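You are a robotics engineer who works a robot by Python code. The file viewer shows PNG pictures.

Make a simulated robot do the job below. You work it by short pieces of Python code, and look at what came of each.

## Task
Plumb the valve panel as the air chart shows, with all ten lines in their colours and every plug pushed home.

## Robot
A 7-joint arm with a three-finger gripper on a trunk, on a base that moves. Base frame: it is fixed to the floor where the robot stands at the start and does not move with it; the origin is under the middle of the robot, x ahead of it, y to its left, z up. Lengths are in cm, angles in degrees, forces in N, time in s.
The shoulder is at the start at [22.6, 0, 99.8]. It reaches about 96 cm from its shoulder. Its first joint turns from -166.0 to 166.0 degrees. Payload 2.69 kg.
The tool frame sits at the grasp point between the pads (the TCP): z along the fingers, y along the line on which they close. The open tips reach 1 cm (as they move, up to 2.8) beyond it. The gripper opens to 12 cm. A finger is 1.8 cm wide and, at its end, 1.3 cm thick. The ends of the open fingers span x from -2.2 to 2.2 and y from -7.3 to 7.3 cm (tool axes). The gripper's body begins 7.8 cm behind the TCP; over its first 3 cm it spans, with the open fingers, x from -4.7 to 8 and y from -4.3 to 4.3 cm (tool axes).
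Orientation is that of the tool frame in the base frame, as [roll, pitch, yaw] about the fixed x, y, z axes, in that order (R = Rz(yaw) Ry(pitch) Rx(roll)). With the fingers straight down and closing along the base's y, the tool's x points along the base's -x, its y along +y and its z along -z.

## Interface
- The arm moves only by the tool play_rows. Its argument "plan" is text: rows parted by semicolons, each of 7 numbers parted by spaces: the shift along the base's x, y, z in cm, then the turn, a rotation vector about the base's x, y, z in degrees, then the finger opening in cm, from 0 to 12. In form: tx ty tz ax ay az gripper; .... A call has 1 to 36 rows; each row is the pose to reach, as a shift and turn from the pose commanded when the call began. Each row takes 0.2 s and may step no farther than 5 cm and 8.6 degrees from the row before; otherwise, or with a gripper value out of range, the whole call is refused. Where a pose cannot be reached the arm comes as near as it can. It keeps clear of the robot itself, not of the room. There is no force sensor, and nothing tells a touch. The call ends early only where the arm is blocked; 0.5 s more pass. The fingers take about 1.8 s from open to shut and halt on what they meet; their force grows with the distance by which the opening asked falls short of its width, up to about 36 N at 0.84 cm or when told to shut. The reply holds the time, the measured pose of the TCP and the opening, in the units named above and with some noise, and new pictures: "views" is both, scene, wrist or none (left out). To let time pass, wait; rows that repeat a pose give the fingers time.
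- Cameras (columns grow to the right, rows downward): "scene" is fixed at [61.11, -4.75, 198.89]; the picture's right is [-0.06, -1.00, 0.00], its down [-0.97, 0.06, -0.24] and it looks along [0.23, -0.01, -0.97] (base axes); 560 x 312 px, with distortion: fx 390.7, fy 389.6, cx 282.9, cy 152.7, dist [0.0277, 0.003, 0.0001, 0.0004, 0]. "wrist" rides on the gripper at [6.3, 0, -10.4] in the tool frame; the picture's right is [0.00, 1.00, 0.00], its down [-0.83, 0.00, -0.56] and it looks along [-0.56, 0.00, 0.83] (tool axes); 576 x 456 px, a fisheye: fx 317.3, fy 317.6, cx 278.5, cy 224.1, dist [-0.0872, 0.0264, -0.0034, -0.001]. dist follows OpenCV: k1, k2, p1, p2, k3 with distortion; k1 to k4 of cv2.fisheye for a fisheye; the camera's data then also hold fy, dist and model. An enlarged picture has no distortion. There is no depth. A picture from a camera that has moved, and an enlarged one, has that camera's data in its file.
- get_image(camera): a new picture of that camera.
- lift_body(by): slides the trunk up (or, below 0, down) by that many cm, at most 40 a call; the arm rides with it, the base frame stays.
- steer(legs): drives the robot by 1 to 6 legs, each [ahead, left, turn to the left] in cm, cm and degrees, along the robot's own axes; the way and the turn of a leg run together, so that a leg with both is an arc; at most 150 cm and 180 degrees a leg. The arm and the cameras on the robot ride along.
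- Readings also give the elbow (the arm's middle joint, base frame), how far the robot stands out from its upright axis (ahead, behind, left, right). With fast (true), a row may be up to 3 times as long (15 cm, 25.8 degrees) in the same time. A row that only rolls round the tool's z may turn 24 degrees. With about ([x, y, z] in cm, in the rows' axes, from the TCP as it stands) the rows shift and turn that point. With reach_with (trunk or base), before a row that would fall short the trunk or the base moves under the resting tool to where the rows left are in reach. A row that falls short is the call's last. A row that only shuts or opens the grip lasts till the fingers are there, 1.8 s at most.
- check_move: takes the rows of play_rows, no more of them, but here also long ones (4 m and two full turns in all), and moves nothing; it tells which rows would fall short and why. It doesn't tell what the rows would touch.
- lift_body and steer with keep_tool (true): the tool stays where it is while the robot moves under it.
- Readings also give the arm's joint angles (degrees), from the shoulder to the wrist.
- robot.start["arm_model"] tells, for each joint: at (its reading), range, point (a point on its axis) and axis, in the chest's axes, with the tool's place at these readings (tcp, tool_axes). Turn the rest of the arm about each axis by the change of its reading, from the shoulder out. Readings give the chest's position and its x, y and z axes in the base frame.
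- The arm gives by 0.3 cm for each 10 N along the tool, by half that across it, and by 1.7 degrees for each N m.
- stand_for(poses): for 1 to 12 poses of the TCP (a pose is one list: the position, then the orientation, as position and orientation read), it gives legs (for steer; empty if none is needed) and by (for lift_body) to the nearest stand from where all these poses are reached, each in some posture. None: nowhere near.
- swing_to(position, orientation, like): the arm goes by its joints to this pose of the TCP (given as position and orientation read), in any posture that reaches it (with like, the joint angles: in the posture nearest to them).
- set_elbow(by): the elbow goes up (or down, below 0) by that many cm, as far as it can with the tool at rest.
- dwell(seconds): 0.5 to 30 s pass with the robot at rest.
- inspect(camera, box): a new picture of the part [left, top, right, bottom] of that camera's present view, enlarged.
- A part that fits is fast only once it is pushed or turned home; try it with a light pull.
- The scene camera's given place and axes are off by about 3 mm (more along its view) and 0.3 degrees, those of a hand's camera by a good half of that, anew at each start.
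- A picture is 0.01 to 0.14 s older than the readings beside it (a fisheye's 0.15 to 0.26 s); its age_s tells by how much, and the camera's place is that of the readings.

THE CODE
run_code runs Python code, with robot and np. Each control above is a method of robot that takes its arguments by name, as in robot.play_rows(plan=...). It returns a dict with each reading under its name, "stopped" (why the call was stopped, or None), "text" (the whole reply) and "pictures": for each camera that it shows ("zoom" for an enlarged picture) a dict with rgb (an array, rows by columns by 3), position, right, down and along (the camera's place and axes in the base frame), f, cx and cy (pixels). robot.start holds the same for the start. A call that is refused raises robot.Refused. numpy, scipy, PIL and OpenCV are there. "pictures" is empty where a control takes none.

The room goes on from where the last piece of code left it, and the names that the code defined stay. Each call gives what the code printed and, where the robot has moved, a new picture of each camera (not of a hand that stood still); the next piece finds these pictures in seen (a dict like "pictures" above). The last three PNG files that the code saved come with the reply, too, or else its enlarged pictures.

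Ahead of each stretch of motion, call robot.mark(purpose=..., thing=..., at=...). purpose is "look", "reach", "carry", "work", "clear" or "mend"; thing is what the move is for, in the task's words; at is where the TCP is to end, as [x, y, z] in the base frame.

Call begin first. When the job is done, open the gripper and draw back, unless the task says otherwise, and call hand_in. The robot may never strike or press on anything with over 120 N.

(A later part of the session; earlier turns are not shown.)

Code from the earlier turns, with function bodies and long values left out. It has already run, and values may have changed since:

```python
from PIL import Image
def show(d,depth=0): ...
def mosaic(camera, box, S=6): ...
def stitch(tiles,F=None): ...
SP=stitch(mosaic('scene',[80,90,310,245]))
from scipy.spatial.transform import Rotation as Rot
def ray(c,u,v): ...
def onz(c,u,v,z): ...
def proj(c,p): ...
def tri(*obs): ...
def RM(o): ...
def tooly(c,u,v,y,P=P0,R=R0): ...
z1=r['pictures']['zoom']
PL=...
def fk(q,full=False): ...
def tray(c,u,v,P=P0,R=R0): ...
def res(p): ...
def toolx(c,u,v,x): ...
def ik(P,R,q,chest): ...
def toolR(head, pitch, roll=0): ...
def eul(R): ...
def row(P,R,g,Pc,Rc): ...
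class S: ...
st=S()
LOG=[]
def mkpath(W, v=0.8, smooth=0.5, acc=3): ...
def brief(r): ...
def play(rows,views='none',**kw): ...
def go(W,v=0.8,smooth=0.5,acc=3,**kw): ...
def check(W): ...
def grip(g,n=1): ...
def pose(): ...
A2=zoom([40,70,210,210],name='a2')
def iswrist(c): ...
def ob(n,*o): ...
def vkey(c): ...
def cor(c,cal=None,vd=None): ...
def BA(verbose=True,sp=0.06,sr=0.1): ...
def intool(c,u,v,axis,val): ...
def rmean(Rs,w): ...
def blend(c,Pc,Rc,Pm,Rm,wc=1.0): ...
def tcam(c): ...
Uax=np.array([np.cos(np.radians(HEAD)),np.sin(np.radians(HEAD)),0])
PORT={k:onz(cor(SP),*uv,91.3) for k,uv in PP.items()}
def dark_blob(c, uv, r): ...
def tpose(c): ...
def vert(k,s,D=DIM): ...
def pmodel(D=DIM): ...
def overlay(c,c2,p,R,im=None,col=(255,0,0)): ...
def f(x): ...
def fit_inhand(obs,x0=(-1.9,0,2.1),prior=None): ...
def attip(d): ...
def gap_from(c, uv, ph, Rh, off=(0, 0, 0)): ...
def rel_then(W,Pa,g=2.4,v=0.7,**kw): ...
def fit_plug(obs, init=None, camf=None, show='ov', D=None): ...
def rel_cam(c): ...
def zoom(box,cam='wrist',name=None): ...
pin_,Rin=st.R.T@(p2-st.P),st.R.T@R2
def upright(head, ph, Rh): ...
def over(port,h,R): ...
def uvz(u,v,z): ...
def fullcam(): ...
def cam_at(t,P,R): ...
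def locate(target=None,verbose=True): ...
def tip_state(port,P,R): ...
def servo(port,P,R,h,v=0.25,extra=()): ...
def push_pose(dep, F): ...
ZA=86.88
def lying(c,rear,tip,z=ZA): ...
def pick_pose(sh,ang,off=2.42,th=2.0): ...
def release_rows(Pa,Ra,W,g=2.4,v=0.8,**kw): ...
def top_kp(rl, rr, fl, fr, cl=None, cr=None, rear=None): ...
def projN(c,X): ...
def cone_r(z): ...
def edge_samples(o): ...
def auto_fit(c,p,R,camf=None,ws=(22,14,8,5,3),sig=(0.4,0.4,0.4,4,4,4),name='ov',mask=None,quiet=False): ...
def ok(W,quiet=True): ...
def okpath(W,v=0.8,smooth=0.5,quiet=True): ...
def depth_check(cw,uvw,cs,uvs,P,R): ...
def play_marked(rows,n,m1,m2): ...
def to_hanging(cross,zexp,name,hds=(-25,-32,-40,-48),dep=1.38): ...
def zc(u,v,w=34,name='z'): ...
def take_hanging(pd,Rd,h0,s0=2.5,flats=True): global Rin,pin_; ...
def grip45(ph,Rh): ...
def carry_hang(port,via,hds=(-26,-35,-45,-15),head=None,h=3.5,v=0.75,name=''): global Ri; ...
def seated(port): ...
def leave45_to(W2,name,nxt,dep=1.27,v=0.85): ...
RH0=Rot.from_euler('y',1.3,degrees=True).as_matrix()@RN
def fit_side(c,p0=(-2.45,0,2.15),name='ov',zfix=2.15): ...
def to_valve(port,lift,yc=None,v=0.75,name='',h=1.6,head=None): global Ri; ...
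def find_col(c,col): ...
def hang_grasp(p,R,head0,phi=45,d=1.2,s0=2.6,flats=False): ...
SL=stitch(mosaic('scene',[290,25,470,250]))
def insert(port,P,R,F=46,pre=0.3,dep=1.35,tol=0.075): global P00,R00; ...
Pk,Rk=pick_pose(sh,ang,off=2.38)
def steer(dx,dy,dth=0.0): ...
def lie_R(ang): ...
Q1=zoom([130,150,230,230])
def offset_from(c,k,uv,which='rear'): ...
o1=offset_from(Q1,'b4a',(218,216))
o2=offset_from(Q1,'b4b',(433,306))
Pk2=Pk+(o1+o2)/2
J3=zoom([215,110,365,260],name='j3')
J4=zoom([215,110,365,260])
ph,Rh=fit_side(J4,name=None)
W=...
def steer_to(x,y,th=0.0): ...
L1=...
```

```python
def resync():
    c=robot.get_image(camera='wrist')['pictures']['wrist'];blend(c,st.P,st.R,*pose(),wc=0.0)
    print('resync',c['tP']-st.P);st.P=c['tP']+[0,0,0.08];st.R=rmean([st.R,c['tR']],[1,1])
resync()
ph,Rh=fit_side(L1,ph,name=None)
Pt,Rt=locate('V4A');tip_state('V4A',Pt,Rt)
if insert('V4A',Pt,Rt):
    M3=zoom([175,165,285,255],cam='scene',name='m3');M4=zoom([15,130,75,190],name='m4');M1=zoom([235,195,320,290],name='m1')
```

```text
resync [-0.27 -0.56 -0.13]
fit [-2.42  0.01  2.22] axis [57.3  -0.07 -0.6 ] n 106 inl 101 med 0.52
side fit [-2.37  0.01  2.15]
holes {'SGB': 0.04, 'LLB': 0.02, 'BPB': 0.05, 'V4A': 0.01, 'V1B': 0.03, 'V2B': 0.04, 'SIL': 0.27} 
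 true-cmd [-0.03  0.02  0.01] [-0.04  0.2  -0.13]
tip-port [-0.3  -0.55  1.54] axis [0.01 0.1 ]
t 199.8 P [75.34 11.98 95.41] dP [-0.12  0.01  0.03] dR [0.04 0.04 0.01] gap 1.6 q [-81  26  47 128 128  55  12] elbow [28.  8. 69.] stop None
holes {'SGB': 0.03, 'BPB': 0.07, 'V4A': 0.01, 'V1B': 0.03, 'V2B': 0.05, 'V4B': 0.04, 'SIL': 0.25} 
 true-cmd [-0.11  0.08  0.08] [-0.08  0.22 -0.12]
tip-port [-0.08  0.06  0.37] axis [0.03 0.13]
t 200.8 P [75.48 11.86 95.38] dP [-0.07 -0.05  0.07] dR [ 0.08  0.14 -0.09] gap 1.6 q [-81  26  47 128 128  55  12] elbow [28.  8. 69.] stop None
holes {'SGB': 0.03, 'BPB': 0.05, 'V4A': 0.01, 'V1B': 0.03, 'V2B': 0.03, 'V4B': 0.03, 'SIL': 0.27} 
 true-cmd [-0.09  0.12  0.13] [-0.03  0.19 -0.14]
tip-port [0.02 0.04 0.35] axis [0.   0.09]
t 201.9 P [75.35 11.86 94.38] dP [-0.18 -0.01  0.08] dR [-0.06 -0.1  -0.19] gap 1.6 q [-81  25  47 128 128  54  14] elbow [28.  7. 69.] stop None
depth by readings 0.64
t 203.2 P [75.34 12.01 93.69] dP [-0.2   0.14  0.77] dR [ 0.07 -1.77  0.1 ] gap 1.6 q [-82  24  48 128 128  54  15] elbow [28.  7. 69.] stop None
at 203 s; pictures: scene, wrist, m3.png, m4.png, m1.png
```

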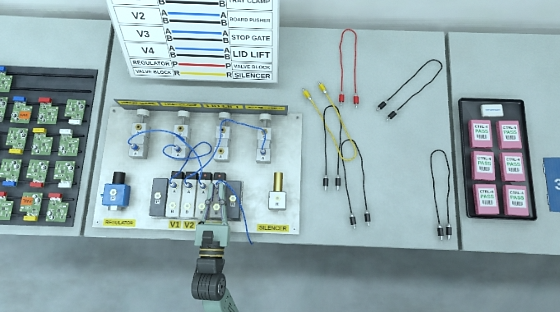

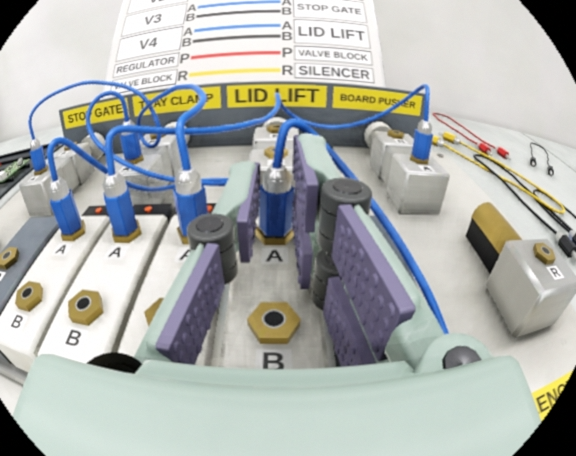

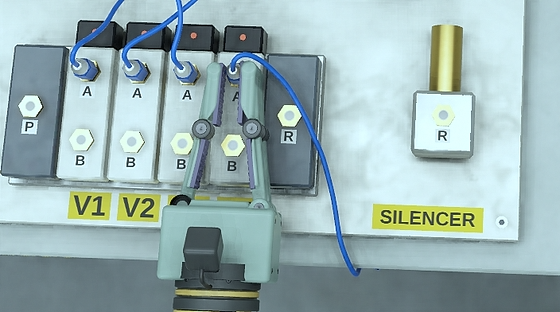

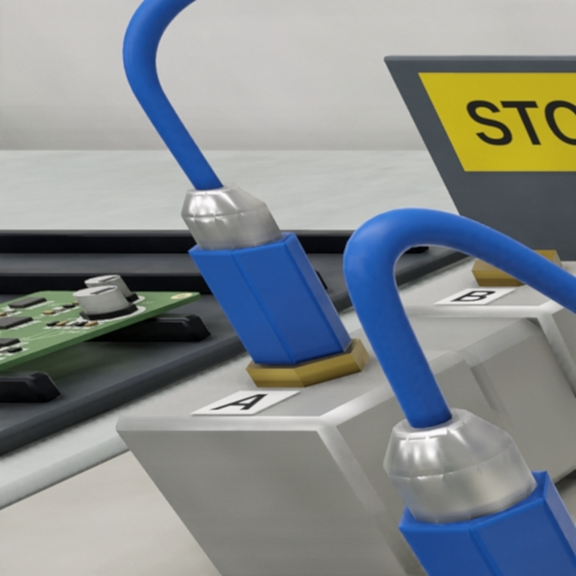

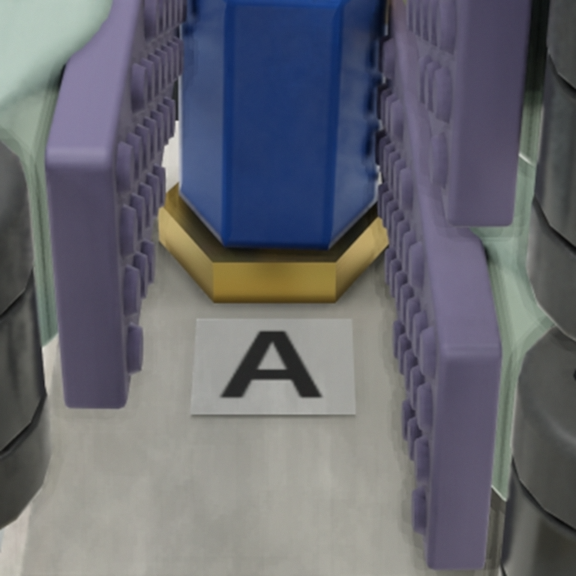

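```python
sil=PORT.pop('SIL');Pt,Rt=locate()
z=zoom([520,225,570,275],name='sil');t=cam_at(tcam(z),Pt,Rt);u=proj(t,sil);b=dark_blob(z,u+[0,10],28);print(u,b)
print(tri((t,*b[0]),(cor(SP),1177,649)),tri((t,*b[0]),(cor(SP),1177,649),(cor(z1),270,299)),tri((cor(A2),181,245),(t,*b[0])))
PORT['SIL']=tri((t,*b[0]),(cor(SP),1177,649))[0]
cross=onz(cor(M3),358,273,86.3);print(cross)
hd=to_hanging(cross,61.0,'fourth blue line',hds=(-30,-36,-42,-50,-58),dep=1.33)
if hd is not None:
    u,v=find_col(fullcam(),'blue');N1=zc(u,v-6,name='n1')
```

```text
holes {'V2B': 0.01, 'V4B': 0.01} 
 true-cmd [-0.11  0.03  0.83] [ 0.12 -1.14  0.07]
[292.34 253.47] (array([289.81, 295.35]), np.float64(118.0), np.float64(83.75))
(array([73.27, -4.53, 91.28]), [0.14, 0.14]) (array([73.32, -4.48, 91.44]), [0.25, 0.07, 0.2]) (array([73.17, -4.29, 91.41]), [0.15, 0.15])
[61.64  3.2  86.3 ]
heading -30
t 204.3 P [75.44 11.96 93.57] dP [-0.09  0.09 -0.06] dR [ 0.09 -0.38  0.01] gap 2.44 q [-82  24  48 127 128  53  16] elbow [28.  7. 68.] stop None
t 207.9 P [57.06  6.34 67.58] dP [-0.06 -0.16 -0.12] dR [-0.06  0.04 -0.07] gap 3.32 q [-150   16  106  133  122   98   45] elbow [16. -2. 66.] stop None
at 208 s; pictures: scene, wrist, sil.png, n1.png
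```

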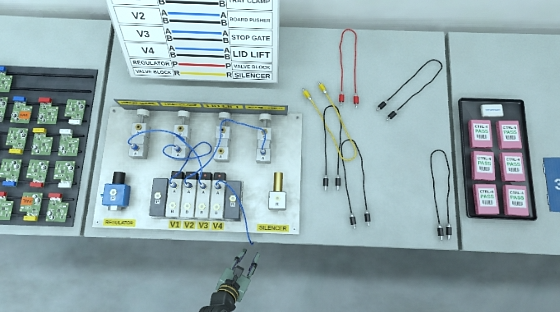

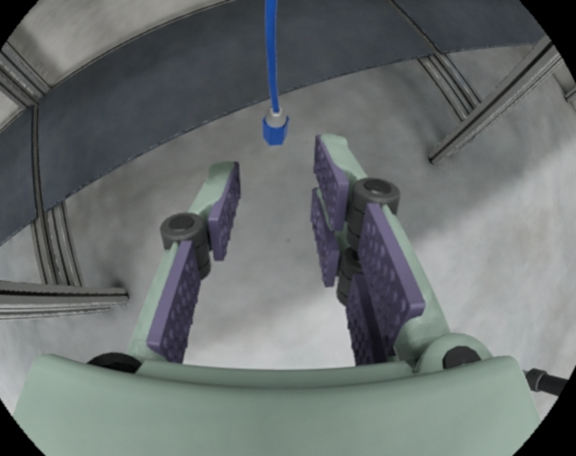

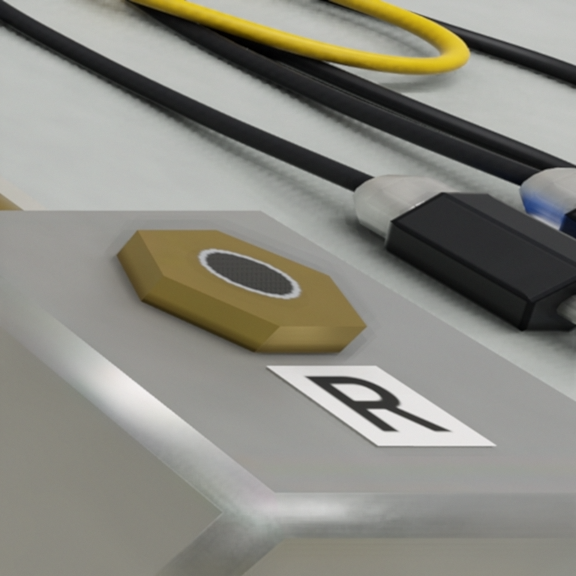

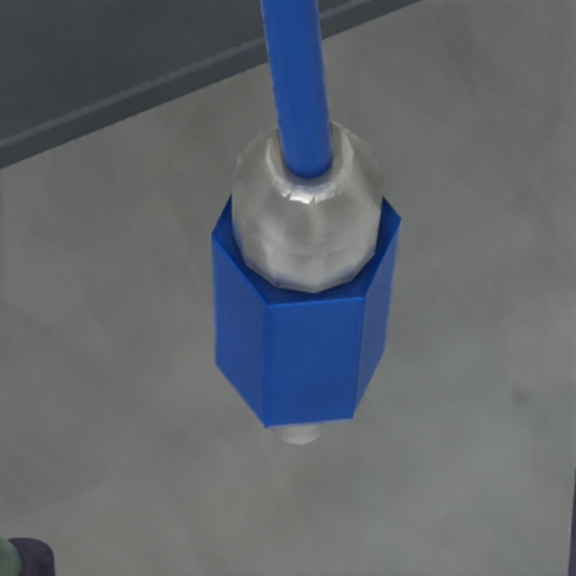

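```python
print(tri((t,249,273),(cor(SP),1177,649)),tri((t,249,273),(cor(A2),181,245)))
PORT['SIL']=onz(cor(SP),1177,649,91.35);print(PORT['SIL'])
pd,Rd=fit_plug([(N1,[(0,1,211,236),(1,1,268,305),(2,1,365,296),(3,1,401,218),(0,0,216,364),(1,0,266,427),(2,0,353,418),(3,0,385,349),('rear',308,157)])],camf=rel_cam,show=None)
N2=take_hanging(pd,Rd,-30,s0=2.6,flats=False)
```

```text
(array([73.44, -4.46, 91.3 ]), [0.04, 0.04]) (array([73.33, -4.21, 91.43]), [0.03, 0.03])
[73.39 -4.48 91.35]
shoulder [62.78  3.36 61.01] +- [0.03 0.02 0.07] axis [-0.13 -1.66 57.28] +-0.3 res [ 0.4 -0.8  0.3  0.8 -1.5  0.7 -0.7 -0.6  0.4 -0.1  1.2  0.6 -1.   1.2 -0.1 -1.4  0.9 -0.5]
heading -23
t 209.5 P [58.99  4.95 65.78] dP [-2.74  1.26  1.03] dR [-0.46  0.05 -1.93] gap 3.01 q [-162   15  123  134  131   92   42] elbow [16. -4. 65.] stop None
at 210 s; pictures: scene, wrist, inhand.png
```

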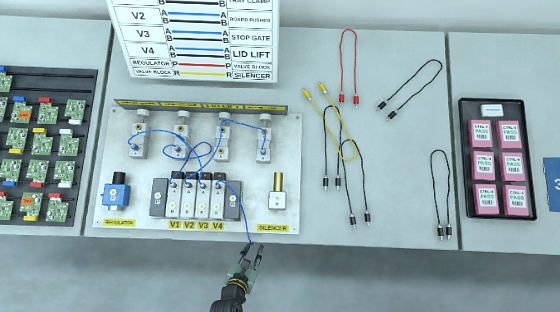

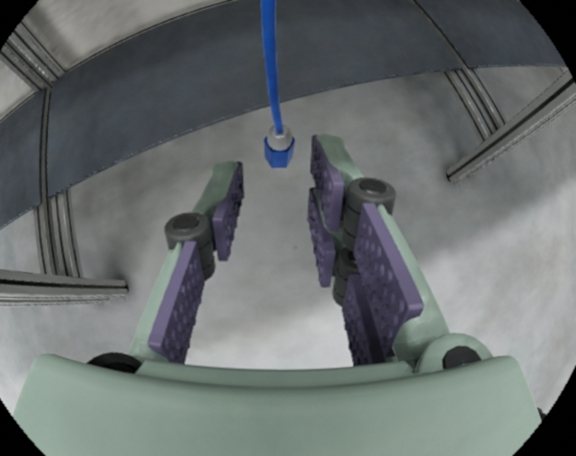

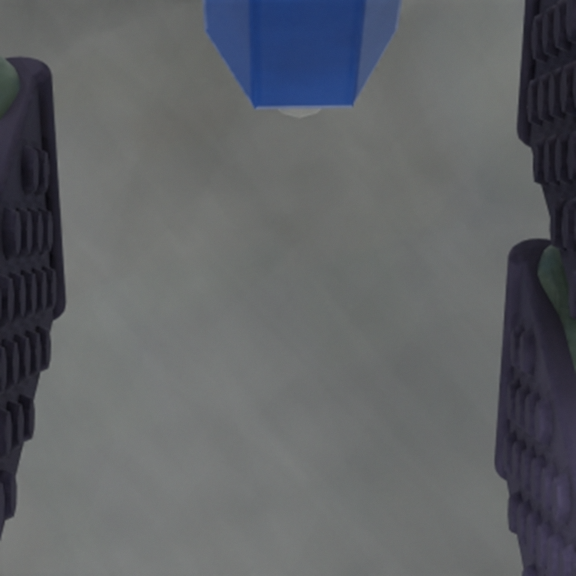

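```python
print(st.last['text']);print([k for k in st.last])
c=robot.get_image(camera='wrist')['pictures']['wrist'];blend(c,st.P,st.R,*pose(),wc=0.0)
st.P=c['tP']+[0,0,0.08];st.R=c['tR'];st.g=3.0
N1=zc(279,146,name='n1')
for h0 in (-23,-53,7):
    Pg,Rg,fw=hang_grasp(pd,Rd,h0);ok([(Pg-2.6*fw+[0,0,0.6],Rg,3),(Pg,Rg,3)],False);ok([(Pg,Rg,3)],False)
```

```text
time: 209.5
position: [58.99, 4.95, 65.78]
orientation: [-178.4, -44.6, -25.9]
finger_gap: 3.01
joint angles: [-161.7, 15.4, 123.1, 133.9, 130.9, 92.4, 42.1]
elbow: [16.31, -4.02, 64.88]
out of reach, approached as far as the arm can: row 3 (row 3: the arm would meet the robot's body; short by 0.9 cm and 1.0 degrees)
joints allow a turn about the tool's z of: [0.0, -210.0]
trunk travel left (down, up): [-58.0, 3.3]
robot x, y, heading: [0.29, -8.97, -0.5]
stands out: [62.3, 30.6, 30.6, 30.6]
chest position: [12.71, -9.41, 100.35]
chest axes: [[0.9999, -0.0107, 0.0], [0.0107, 0.9999, 0.0], [0.0, 0.0, 1.0]]
['stopped', 'text', 'time', 'position', 'orientation', 'finger_gap', 'joint angles', 'elbow', 'out of reach, approached as far as the arm can', "joints allow a turn about the tool's z of", 'trunk travel left (down, up)', 'robot x, y, heading', 'stands out', 'chest position', 'chest axes', 'pictures']
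heading -23
would fall short: row 1 (row 1: the arm would meet the robot's body; short by 0.6 cm and 2.0 degrees; another posture of the arm reaches the last pose; with reach_with the robot looks for a place from which the rows are in reach)
every row is in reach
heading -53
every row is in reach
would fall short: row 1 (row 1: joint 1, 6 at its end (1 is at the shoulder); short by 0.8 cm and 7.0 degrees; another posture of the arm reaches the last pose; with reach_with the robot looks for a place from which the rows are in reach)
heading 7
would fall short: row 1, 2 (row 1: the arm would meet the robot's body; short by 2.3 cm and 32.0 degrees; another posture of the arm reaches the last pose; with reach_with the robot looks for a place from which the rows are in reach)
would fall short: row 1 (row 1: the arm would meet the robot's body; short by 3.4 cm and 32.0 degrees; another posture of the arm reaches the last pose; with reach_with the robot looks for a place from which the rows are in reach)
at 210 s; pictures: scene, wrist, n1.png
```

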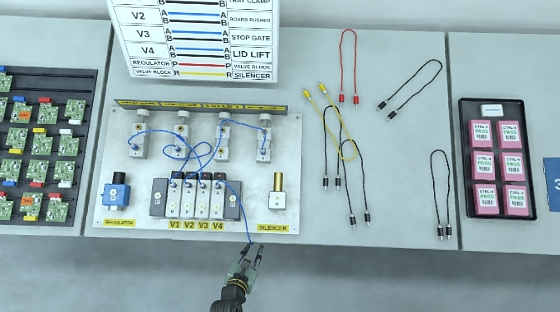

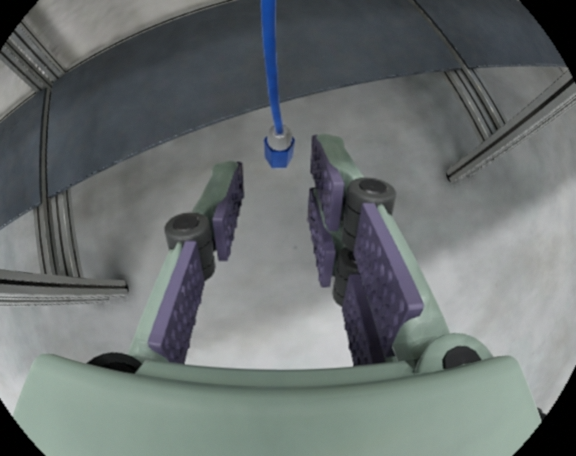

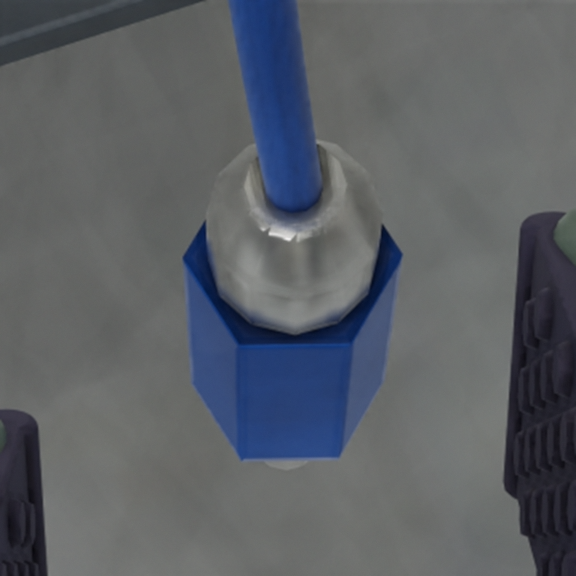

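```python
def play(rows,views='none',**kw):
    nch=int(np.ceil(len(rows)/36));sz=int(np.ceil(len(rows)/nch))
    for i in range(0,len(rows),sz):
        ch=rows[i:i+sz]
        r=robot.play_rows(plan=';'.join(row(*w,st.P,st.R) for w in ch),views=views if i+sz>=len(rows) else 'none',**kw)
        st.last=r
        st.P,st.R,st.g=np.array(ch[-1][0],float),ch[-1][1],ch[-1][2]
        brief(r);LOG.append((st.P.copy(),st.R.copy(),st.g,np.array(r['position']),RM(r['orientation']),r['finger_gap'],r['joint angles']))
        if r['stopped'] or 'out of reach' in r['text']:
            print(r['text']); st.P=np.array(r['position']);st.R=RM(r['orientation']);st.g=ch[0][2]
            raise RuntimeError('stopped or short')
    return r
def okrows(rows):
    k=int(np.ceil(len(rows)/35));return ok(rows[k-1::k]+[rows[-1]],False)
def take_hanging(pd,Rd,h0,s0=2.6,flats=False):
    global pin_,Rin
    Pg,Rg,fw=hang_grasp(pd,Rd,h0,s0=s0,flats=flats)
    for W in ([(Pg-2.2*fw+[0,0,0.8],Rg,3.1),(Pg,Rg,2.8)],[(Pg,Rg,2.7)]):
        rows=mkpath(W,v=0.45,smooth=0.2,acc=2)
        if okrows(rows): break
    else: raise RuntimeError('no way in')
    play(rows+[(Pg,Rg,rows[-1][2]),(Pg,Rg,0.0)])
    pin_,Rin=st.R.T@(pd-st.P),st.R.T@Rd
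    return zoom([247,165,307,225],name='inhand')
pd,Rd=fit_plug([(N1,[(0,1,183,259),(1,1,239,345),(2,1,352,343),(3,1,403,256),(0,0,192,381),(1,0,241,460),(2,0,340,458),(3,0,385,379),('rear',293,189)])],camf=rel_cam,show=None)
N2=take_hanging(pd,Rd,-25)
```

```text
shoulder [62.76  3.25 61.11] +- [0.02 0.01 0.05] axis [-0.41 -1.51 57.28] +-0.2 res [-0.2 -0.8  0.4  1.4 -2.   1.6 -0.8 -1.2  0.6  0.6  1.2 -0.2 -0.9  0.2 -0.1 -0.5  1.7 -1. ]
heading -23
every row is in reach
t 211.7 P [61.78  3.49 64.67] dP [ 0.08 -0.11 -0.18] dR [ 0.17 -0.01 -0.03] gap 1.58 q [-156   16  124  132  135   87   39] elbow [17. -4. 65.] stop None
at 212 s; pictures: scene, wrist, inhand.png
```

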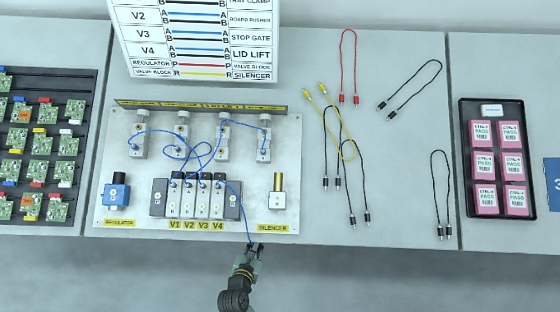

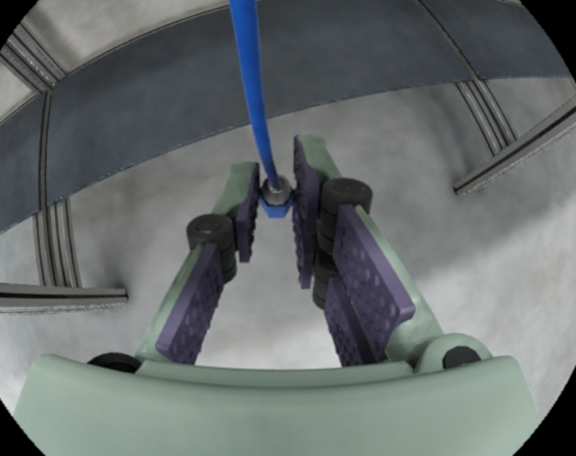

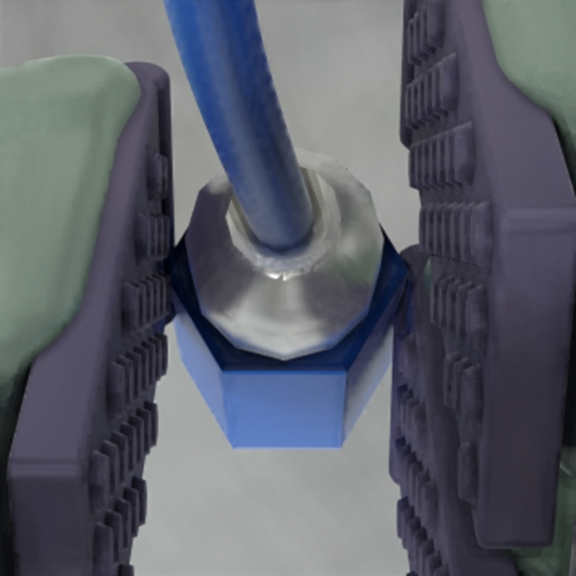

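```python
ph,Rh=fit_plug([(N2,[(0,1,165,268),(1,1,222,371),(2,1,346,371),(3,1,409,268),(0,0,180,357),(1,0,233,448),(2,0,342,448),(3,0,393,358),('rear',284,216)])],camf=tcam,show=None);grip45(ph,Rh)
if carry_hang('LLA',[(1,-14,118),(12,-18.5,112),(12,-16,104)],hds=(-33,-40,-48,-56),name='fourth blue line'):
    Pt,Rt=locate('LLA');tip_state('LLA',Pt,Rt)
    O1=zoom([190,120,380,310],name='o1');O2=zoom([247,165,307,225],name='o2')
```

```text
shoulder [-1.84  0.03  3.36] +- [0.03 0.   0.04] axis [ 40.87  -0.25 -40.16] +-0.2 res [-2.4 -0.7  0.9 -0.4  1.1  0.  -0.6  0.1  1.1  0.6  0.3 -0.5 -1.5 -0.1  0.6  0.3  0.5  0.6]
s0 2.58 d 1.24  finger corner above shoulder 0.14
every row is in reach
t 218.0 P [86.58 10.67 99.78] dP [-0.09 -0.19 -0.07] dR [0.18 0.09 0.12] gap 1.58 q [-68  87  63  94 106  74 -18] elbow [ 39.  23. 100.] stop None
holes {'SGB': 0.02, 'TCB': 0.01, 'LLA': 0.0, 'BPB': 0.01} 
 true-cmd [ 0.    0.02 -0.12] [0.01 0.06 0.  ]
tip-port [-0.    0.02  3.38] axis [ 0.06 -0.01]
at 218 s; pictures: scene, wrist, o1.png, o2.png
```

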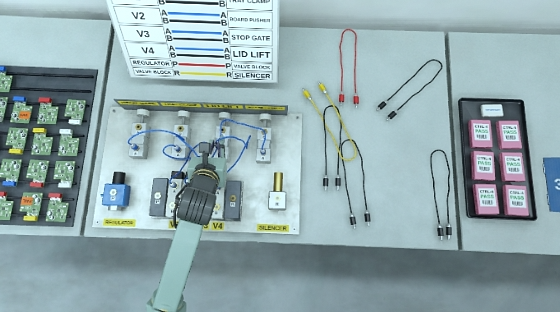

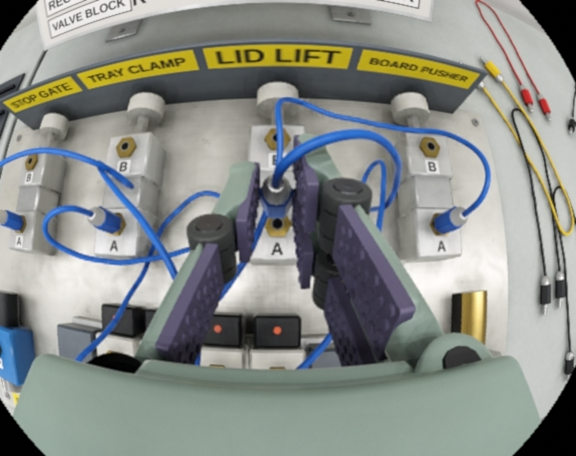

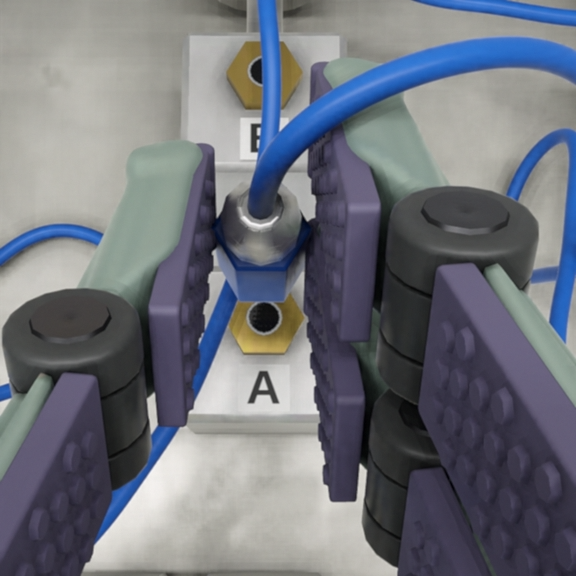

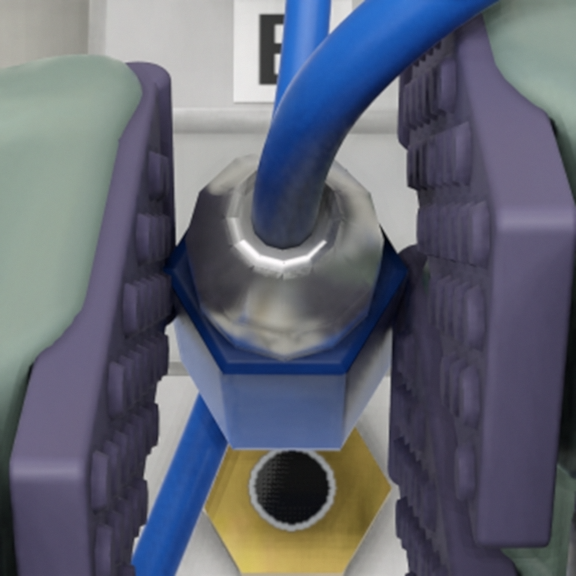

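```python
robot.mark(purpose='work',thing='push the plug home in LID LIFT A',at=[float(x) for x in over('LLA',-1.33,st.R)])
go(servo('LLA',Pt,Rt,0.3),v=0.2,acc=1)
Pt,Rt=locate('LLA');tip_state('LLA',Pt,Rt)
O1=zoom([190,120,380,310],name='o1');O2=zoom([237,175,307,255],name='o2');O4=zoom([170,105,280,200],cam='scene',name='o4')
```

```text
t 219.2 P [86.6  10.82 96.66] dP [-0.07 -0.02 -0.11] dR [0.18 0.09 0.12] gap 1.58 q [-70  85  66  96 108  72 -18] elbow [39. 23. 98.] stop None
holes {'TCB': 0.01, 'BPB': 0.0} 
 true-cmd [-0.    0.03  0.16] [ 0.12 -0.02  0.05]
tip-port [-0.    0.02  0.58] axis [-0.02 -0.12]
at 219 s; pictures: scene, wrist, o1.png, o2.png, o4.png
```

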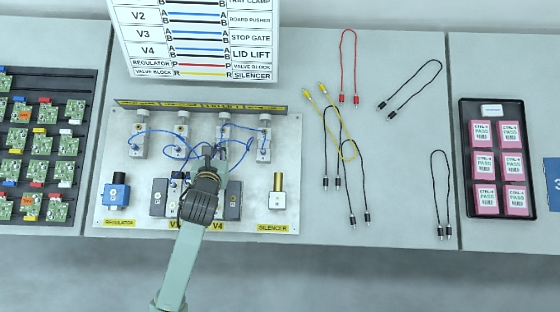

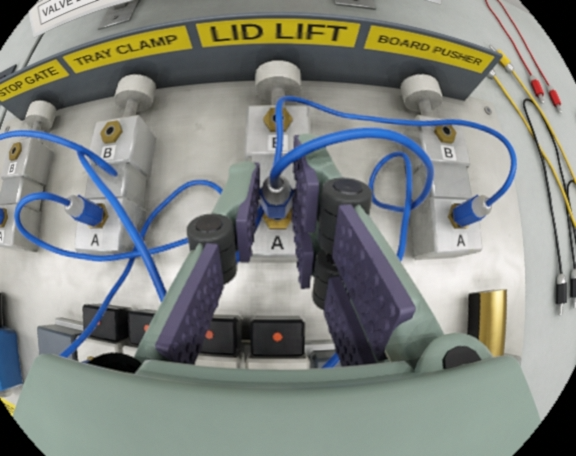

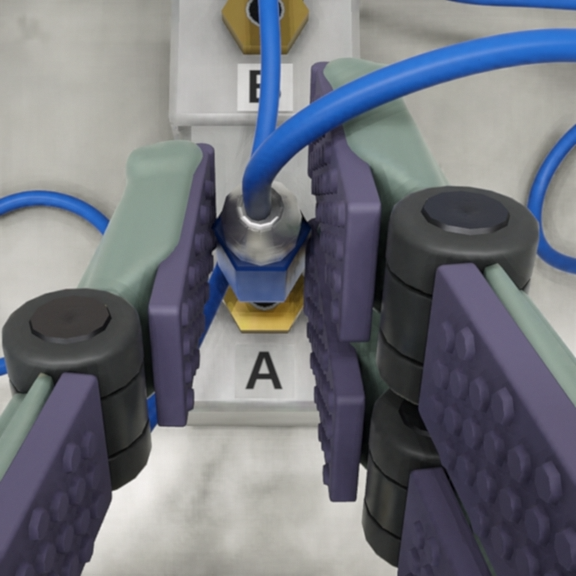

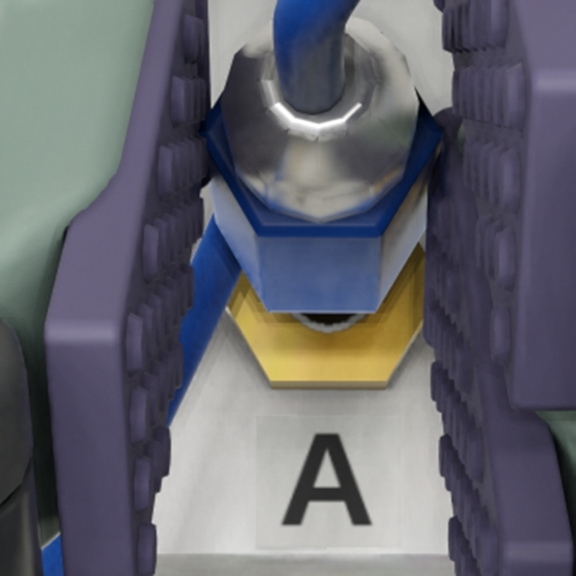

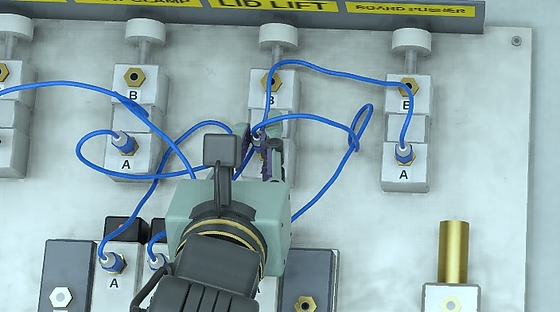

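```python
def nut_check(c,port,a,b,P,R):
    t=cam_at(tcam(c),P,R);A=onz(t,*a,91.35);B=onz(t,*b,91.35);m=(A+B)/2+0.85*Uax
    print('edge length %.2f'%np.linalg.norm(A-B),'port as seen - port',m-PORT[port]);return m-PORT[port]
e=nut_check(O2,'LLA',(272,381),(387,381),Pt,Rt)
Pt=Pt-e*[1,1,0]-[0,0,0.1];tip_state('LLA',Pt,Rt)
if insert('LLA',Pt,Rt): seated('LLA')
O3=zoom([237,175,307,255],name='o3')
SL=stitch(mosaic('scene',[290,25,470,250]));Image.fromarray(SL['rgb']).save('lines.png')
```

```text
edge length 0.94 port as seen - port [ 0.01 -0.03  0.  ]
tip-port [-0.01  0.05  0.48] axis [-0.02 -0.12]
t 220.1 P [86.52 10.78 95.88] dP [-0.21 -0.    0.3 ] dR [ 0.34 -0.36  0.24] gap 1.58 q [-70  84  66  96 109  71 -18] elbow [38. 23. 98.] stop None
depth by readings 0.45
t 221.6 P [86.75 10.71 95.31] dP [-0.27 -0.05  1.4 ] dR [ 0.26 -1.09  0.34] gap 1.58 q [-70  83  67  96 110  70 -18] elbow [38. 23. 97.] stop None
holes {'TCB': 0.01, 'BPB': 0.01} 
 true-cmd [-0.31  0.03  1.38] [ 0.18 -0.78  0.21]
tip-port [ 0.04 -0.04 -1.07] axis [ 0.08 -0.28]
shoulder in tool if seated [-2.06 -0.01  3.52] fit [-1.84  0.03  3.36]
at 222 s; pictures: scene, wrist, o3.png, lines.png
```

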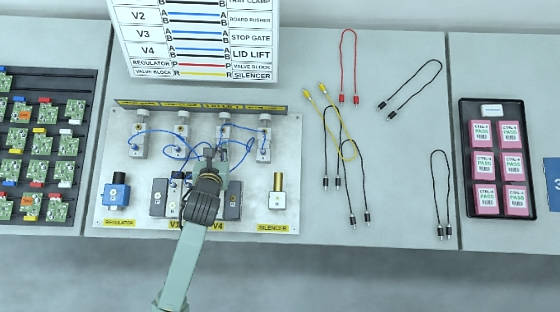

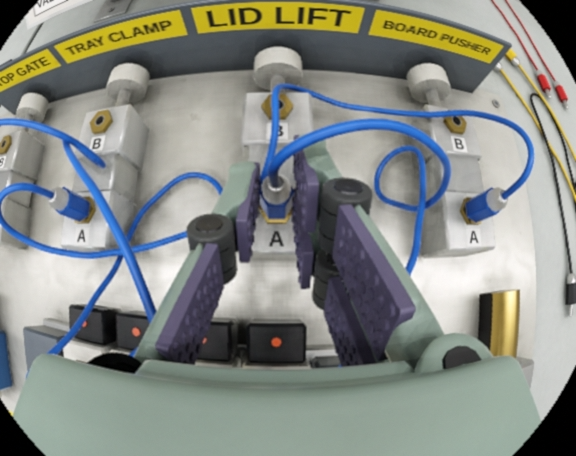

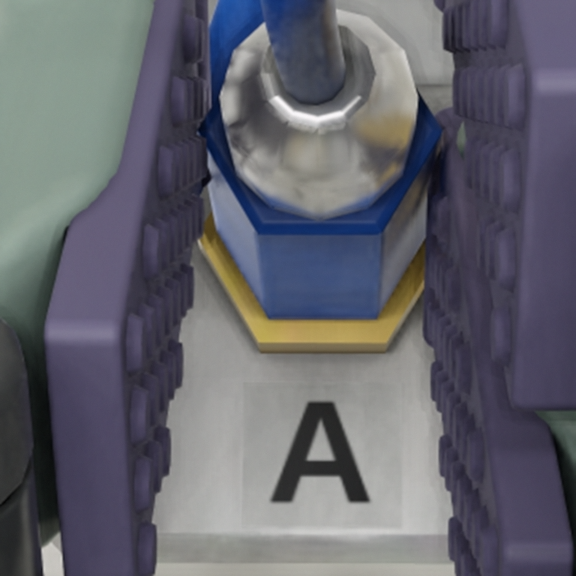

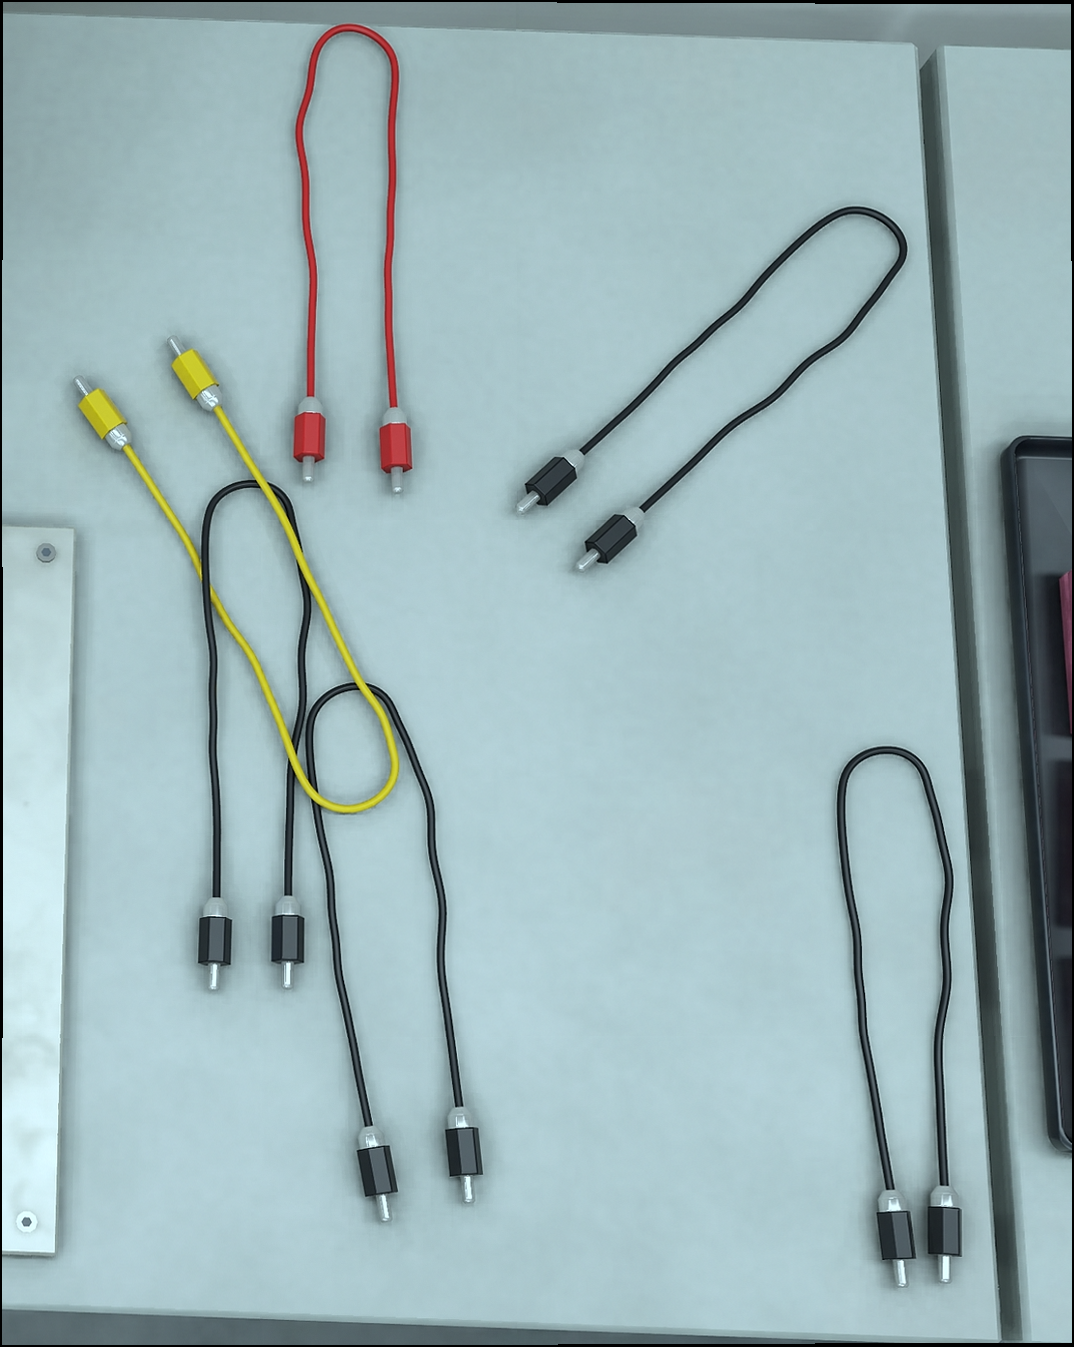

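```python
sh,ang,_=lying(SL,*PL['k2b']);Pk,Rk=pick_pose(sh,ang,off=2.38);print(Pk,ang)
W2=[([73,-14,107],toolR(-5,72),2.7),(Pk+[0,1,10],Rk,2.7),(Pk+[0,0,4],Rk,2.7),(Pk,Rk,2.7)]
if leave45_to(W2,'fourth blue line, plug in LID LIFT A','first black line, first plug',dep=1.2,v=0.85):
    J3=zoom([215,110,365,260],name='j3');_=auto_fit(J3,[-2.5,0,2.35],RH0,name=None)
    J5=zoom([120,100,290,215],cam='scene',name='j5')
```

```text
[ 68.32 -29.58  88.9 ] 179.73438535481833
every row is in reach
t 222.7 P [86.72 10.68 95.  ] dP [ 0.04 -0.11 -0.09] dR [ 0.09 -0.1   0.15] gap 2.37 q [-70  83  67  97 110  70 -19] elbow [39. 23. 97.] stop None
t 227.0 P [ 68.44 -29.62  88.85] dP [ 0.12 -0.04 -0.05] dR [ 0.2  -0.1   0.26] gap 2.68 q [-28 101  82  99  76  97 -74] elbow [ 56.   3. 108.] stop None
fit [-2.63 -0.05  2.41] axis [57.29  0.44  1.09] n 90 inl 87 med 0.31
at 227 s; pictures: scene, wrist, j3.png, j5.png
```

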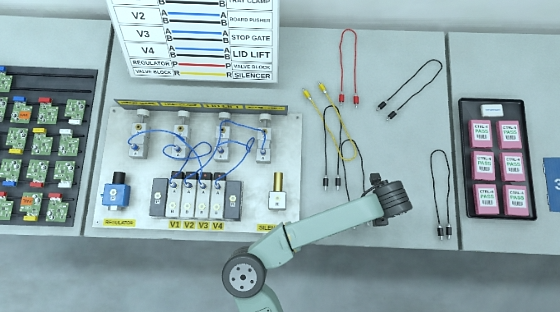

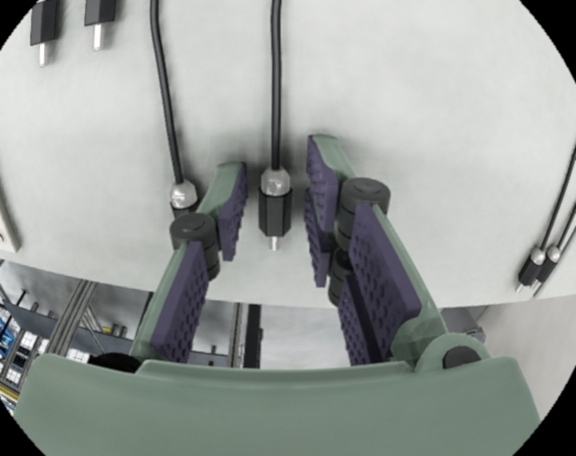

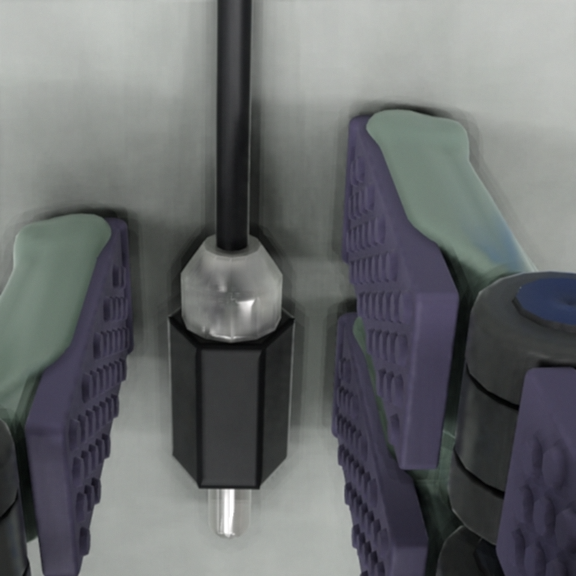

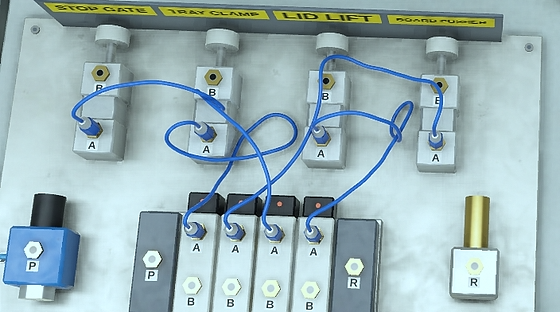

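```python
grip(0.0)
J4=zoom([215,110,365,260]);ph,Rh=fit_side(J4,name=None)
lift=[(st.P+[0,0,6],st.R,0),([63,-29,114],toolR(-12,60),0),([53,-24,132],toolR(-25,33,8),0)]
if to_valve('V1B',lift,name='first black line',v=0.7,yc=11):
    L1=zoom([215,110,365,290],name='l1');L2=zoom([145,150,255,255],cam='scene',name='l2')
    ph,Rh=fit_side(L1,ph,name='ov')
```

```text
t 227.9 P [ 68.41 -29.65  88.88] dP [ 0.09 -0.07 -0.02] dR [ 0.2  -0.1   0.26] gap 1.59 q [-28 101  82  99  76  97 -74] elbow [ 56.   3. 108.] stop None
fit [-2.59 -0.01  2.27] axis [57.28  1.15  0.86] n 107 inl 103 med 0.30
side fit [-2.49 -0.    2.13]
every row is in reach
t 232.6 P [ 53.37  -2.59 131.2 ] dP [ 0.03  0.11 -0.21] dR [0.12 0.05 0.24] gap 1.59 q [-77 103  12 111  71  99 -20] elbow [ 32.  24. 112.] stop None
t 237.4 P [71.02 24.25 96.64] dP [-0.1  -0.22 -0.14] dR [0.07 0.05 0.35] gap 1.59 q [-84  31  34 117 108  60  26] elbow [27. 11. 71.] stop None
fit [-2.6  -0.02  2.23] axis [57.24  1.32  2.3 ] n 110 inl 109 med 0.11
side fit [-2.51 -0.    2.12]
at 237 s; pictures: scene, wrist, l1.png, l2.png, ov.png
```

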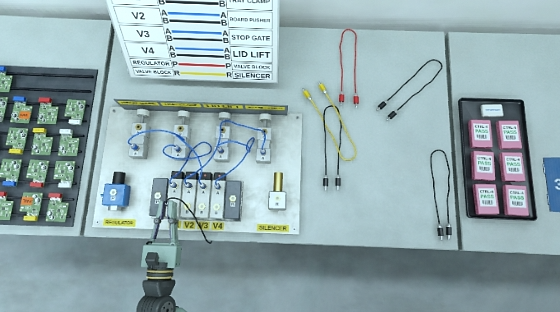

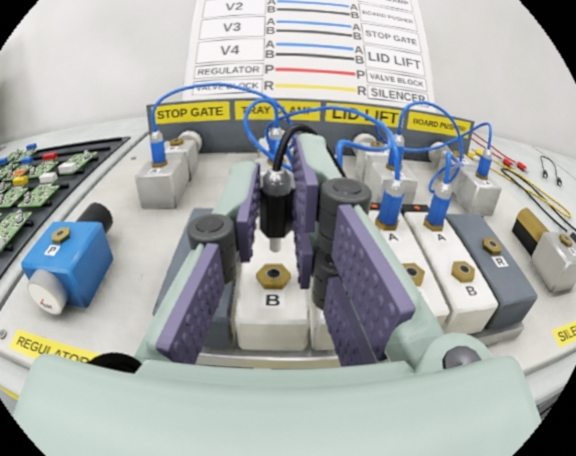

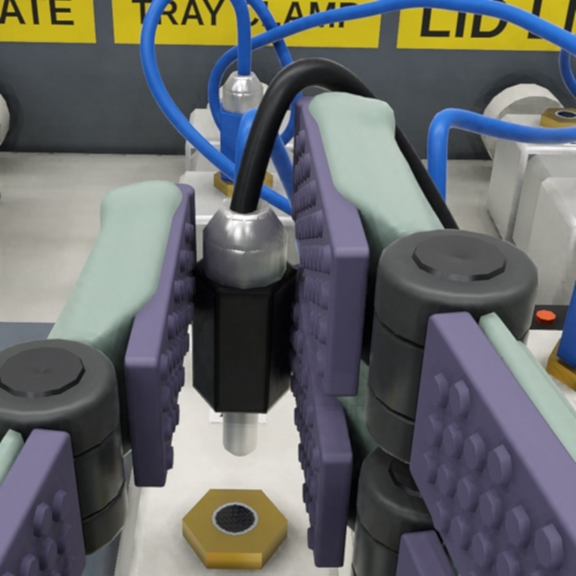

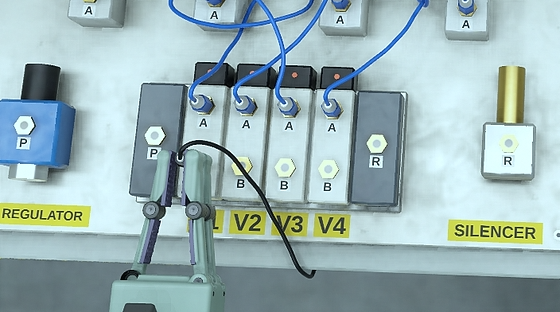

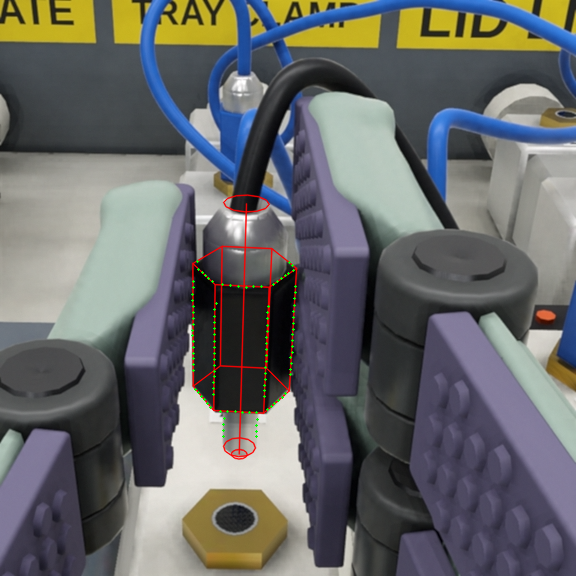

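```python
def fit_side(c,p0=(-2.45,0,2.15),name='ov',zfix=2.15):
    p,R=auto_fit(c,p0,RH0,name=name)
    o=tcam(c)['position'];m=p+R@[0,0,1.1];k=(zfix-0.02-o[2])/(m[2]-o[2]);m2=o+(m-o)*k
    a=R[:,2].copy();a[2]=0.35*a[2]+0.65*np.radians(-0.8);a/=np.linalg.norm(a)
    R=Rot.from_rotvec(np.cross(R[:,2],a)).as_matrix()@R;p2=m2-R@[0,0,1.1];print('side fit',p2,R[:,2]*57.3);return p2,R
ph,Rh=fit_side(L1,ph,name=None)
Pt,Rt=locate('V1B');tip_state('V1B',Pt,Rt)
if insert('V1B',Pt,Rt):
    M3=zoom([145,165,255,255],cam='scene',name='m3');M4=zoom([370,120,430,180],name='m4');M1=zoom([235,195,320,290],name='m1')
```

```text
fit [-2.59 -0.02  2.23] axis [57.24  1.28  2.19] n 110 inl 109 med 0.19
side fit [-2.51 -0.02  2.13] [57.29  1.28  0.25]
holes {'SGB': 0.01, 'LLB': 0.01, 'REG': 0.02, 'V1B': 0.01, 'V3B': 0.02, 'V4B': 0.01, 'R': 0.02} 
 true-cmd [-0.01 -0.1  -0.03] [0.05 0.2  0.17]
tip-port [-0.04 -0.06  1.55] axis [ 0.6  -0.78]
t 238.3 P [71.14 24.54 95.45] dP [ 0.02 -0.04 -0.06] dR [-0.11 -0.04  0.45] gap 1.59 q [-84  29  34 116 107  59  28] elbow [27. 10. 70.] stop None
holes {'SGB': 0.06, 'LLB': 0.21, 'REG': 0.04, 'V1B': 0.0, 'V3B': 0.01, 'V4B': 0.02, 'R': 0.03} 
 true-cmd [ 0.02 -0.    0.04] [0.05 0.34 0.23]
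tip-port [0.02 0.1  0.37] axis [0.14 0.  ]
t 239.0 P [71.18 24.58 95.28] dP [ 0.08  0.1  -0.16] dR [-0.12 -0.01  0.45] gap 1.59 q [-84  29  34 116 107  59  29] elbow [27. 10. 70.] stop None
holes {'SGB': 0.01, 'REG': 0.03, 'V1B': 0.0, 'V3B': 0.01, 'V4B': 0.01, 'R': 0.01} 
 true-cmd [0.03 0.07 0.08] [-0.08  0.1   0.22]
tip-port [0.03 0.06 0.34] axis [-0.09  0.13]
t 240.3 P [71.08 24.36 94.43] dP [ 0.01 -0.05 -0.01] dR [-0.26 -0.21  0.55] gap 1.59 q [-84  28  34 116 107  59  30] elbow [27. 10. 70.] stop None
depth by readings 0.66
t 241.3 P [71.03 24.43 93.92] dP [-0.04  0.02  0.86] dR [ 0.27 -1.51  0.35] gap 1.59 q [-84  27  34 116 107  59  32] elbow [27.  9. 70.] stop None
at 241 s; pictures: scene, wrist, m3.png, m4.png, m1.png
```

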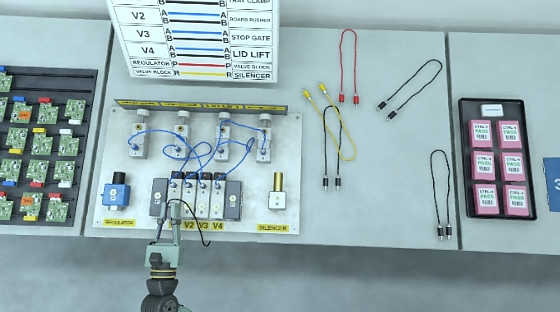

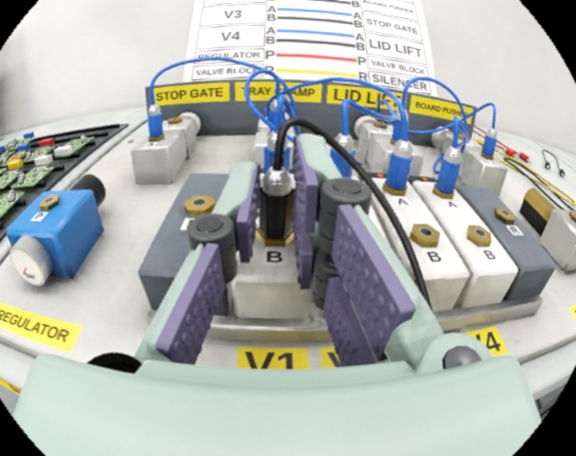

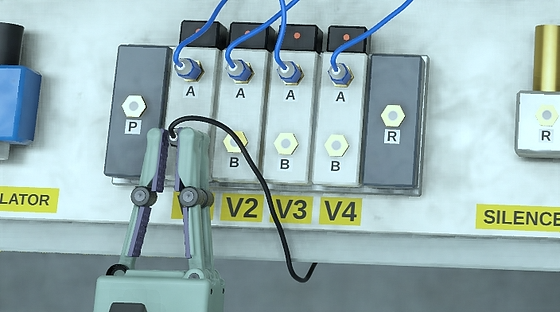

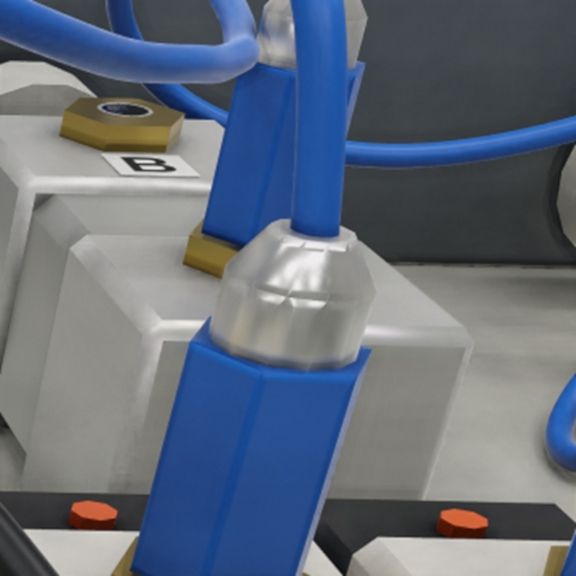

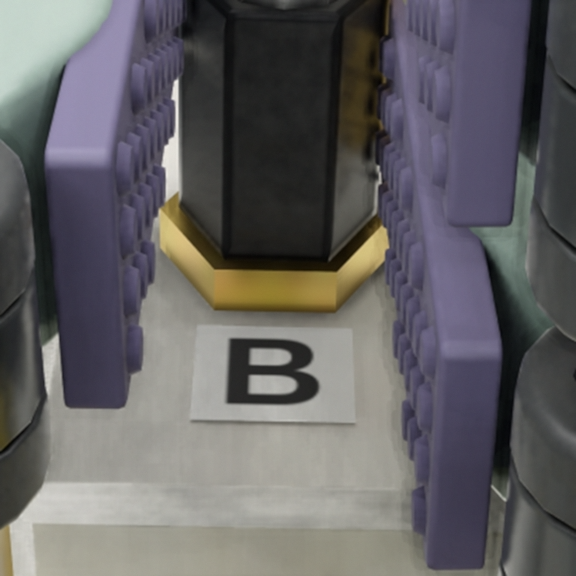

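```python
cross=onz(cor(M3),305,278,86.3);print(cross)
hd=to_hanging(cross,56.0,'first black line',hds=(-20,-28,-36,-42,-50),dep=1.3)
if hd is not None:
    u,v=find_col(fullcam(),'black');print(u,v);N1=zc(u,v-6,name='n1')
```

```text
[62.02 15.84 86.3 ]
heading -20
t 242.4 P [71.2  24.22 93.74] dP [ 0.13 -0.19 -0.06] dR [ 0.   -0.07  0.05] gap 2.45 q [-84  27  34 116 107  59  31] elbow [27.  9. 69.] stop None
t 246.0 P [56.95 17.93 62.52] dP [-0.07 -0.17 -0.18] dR [-0.17 -0.05  0.46] gap 3.31 q [-109    3   50  117  132  102   60] elbow [24. -4. 65.] stop None
258.68882978723406 96.52659574468085
at 246 s; pictures: scene, wrist, n1.png
```

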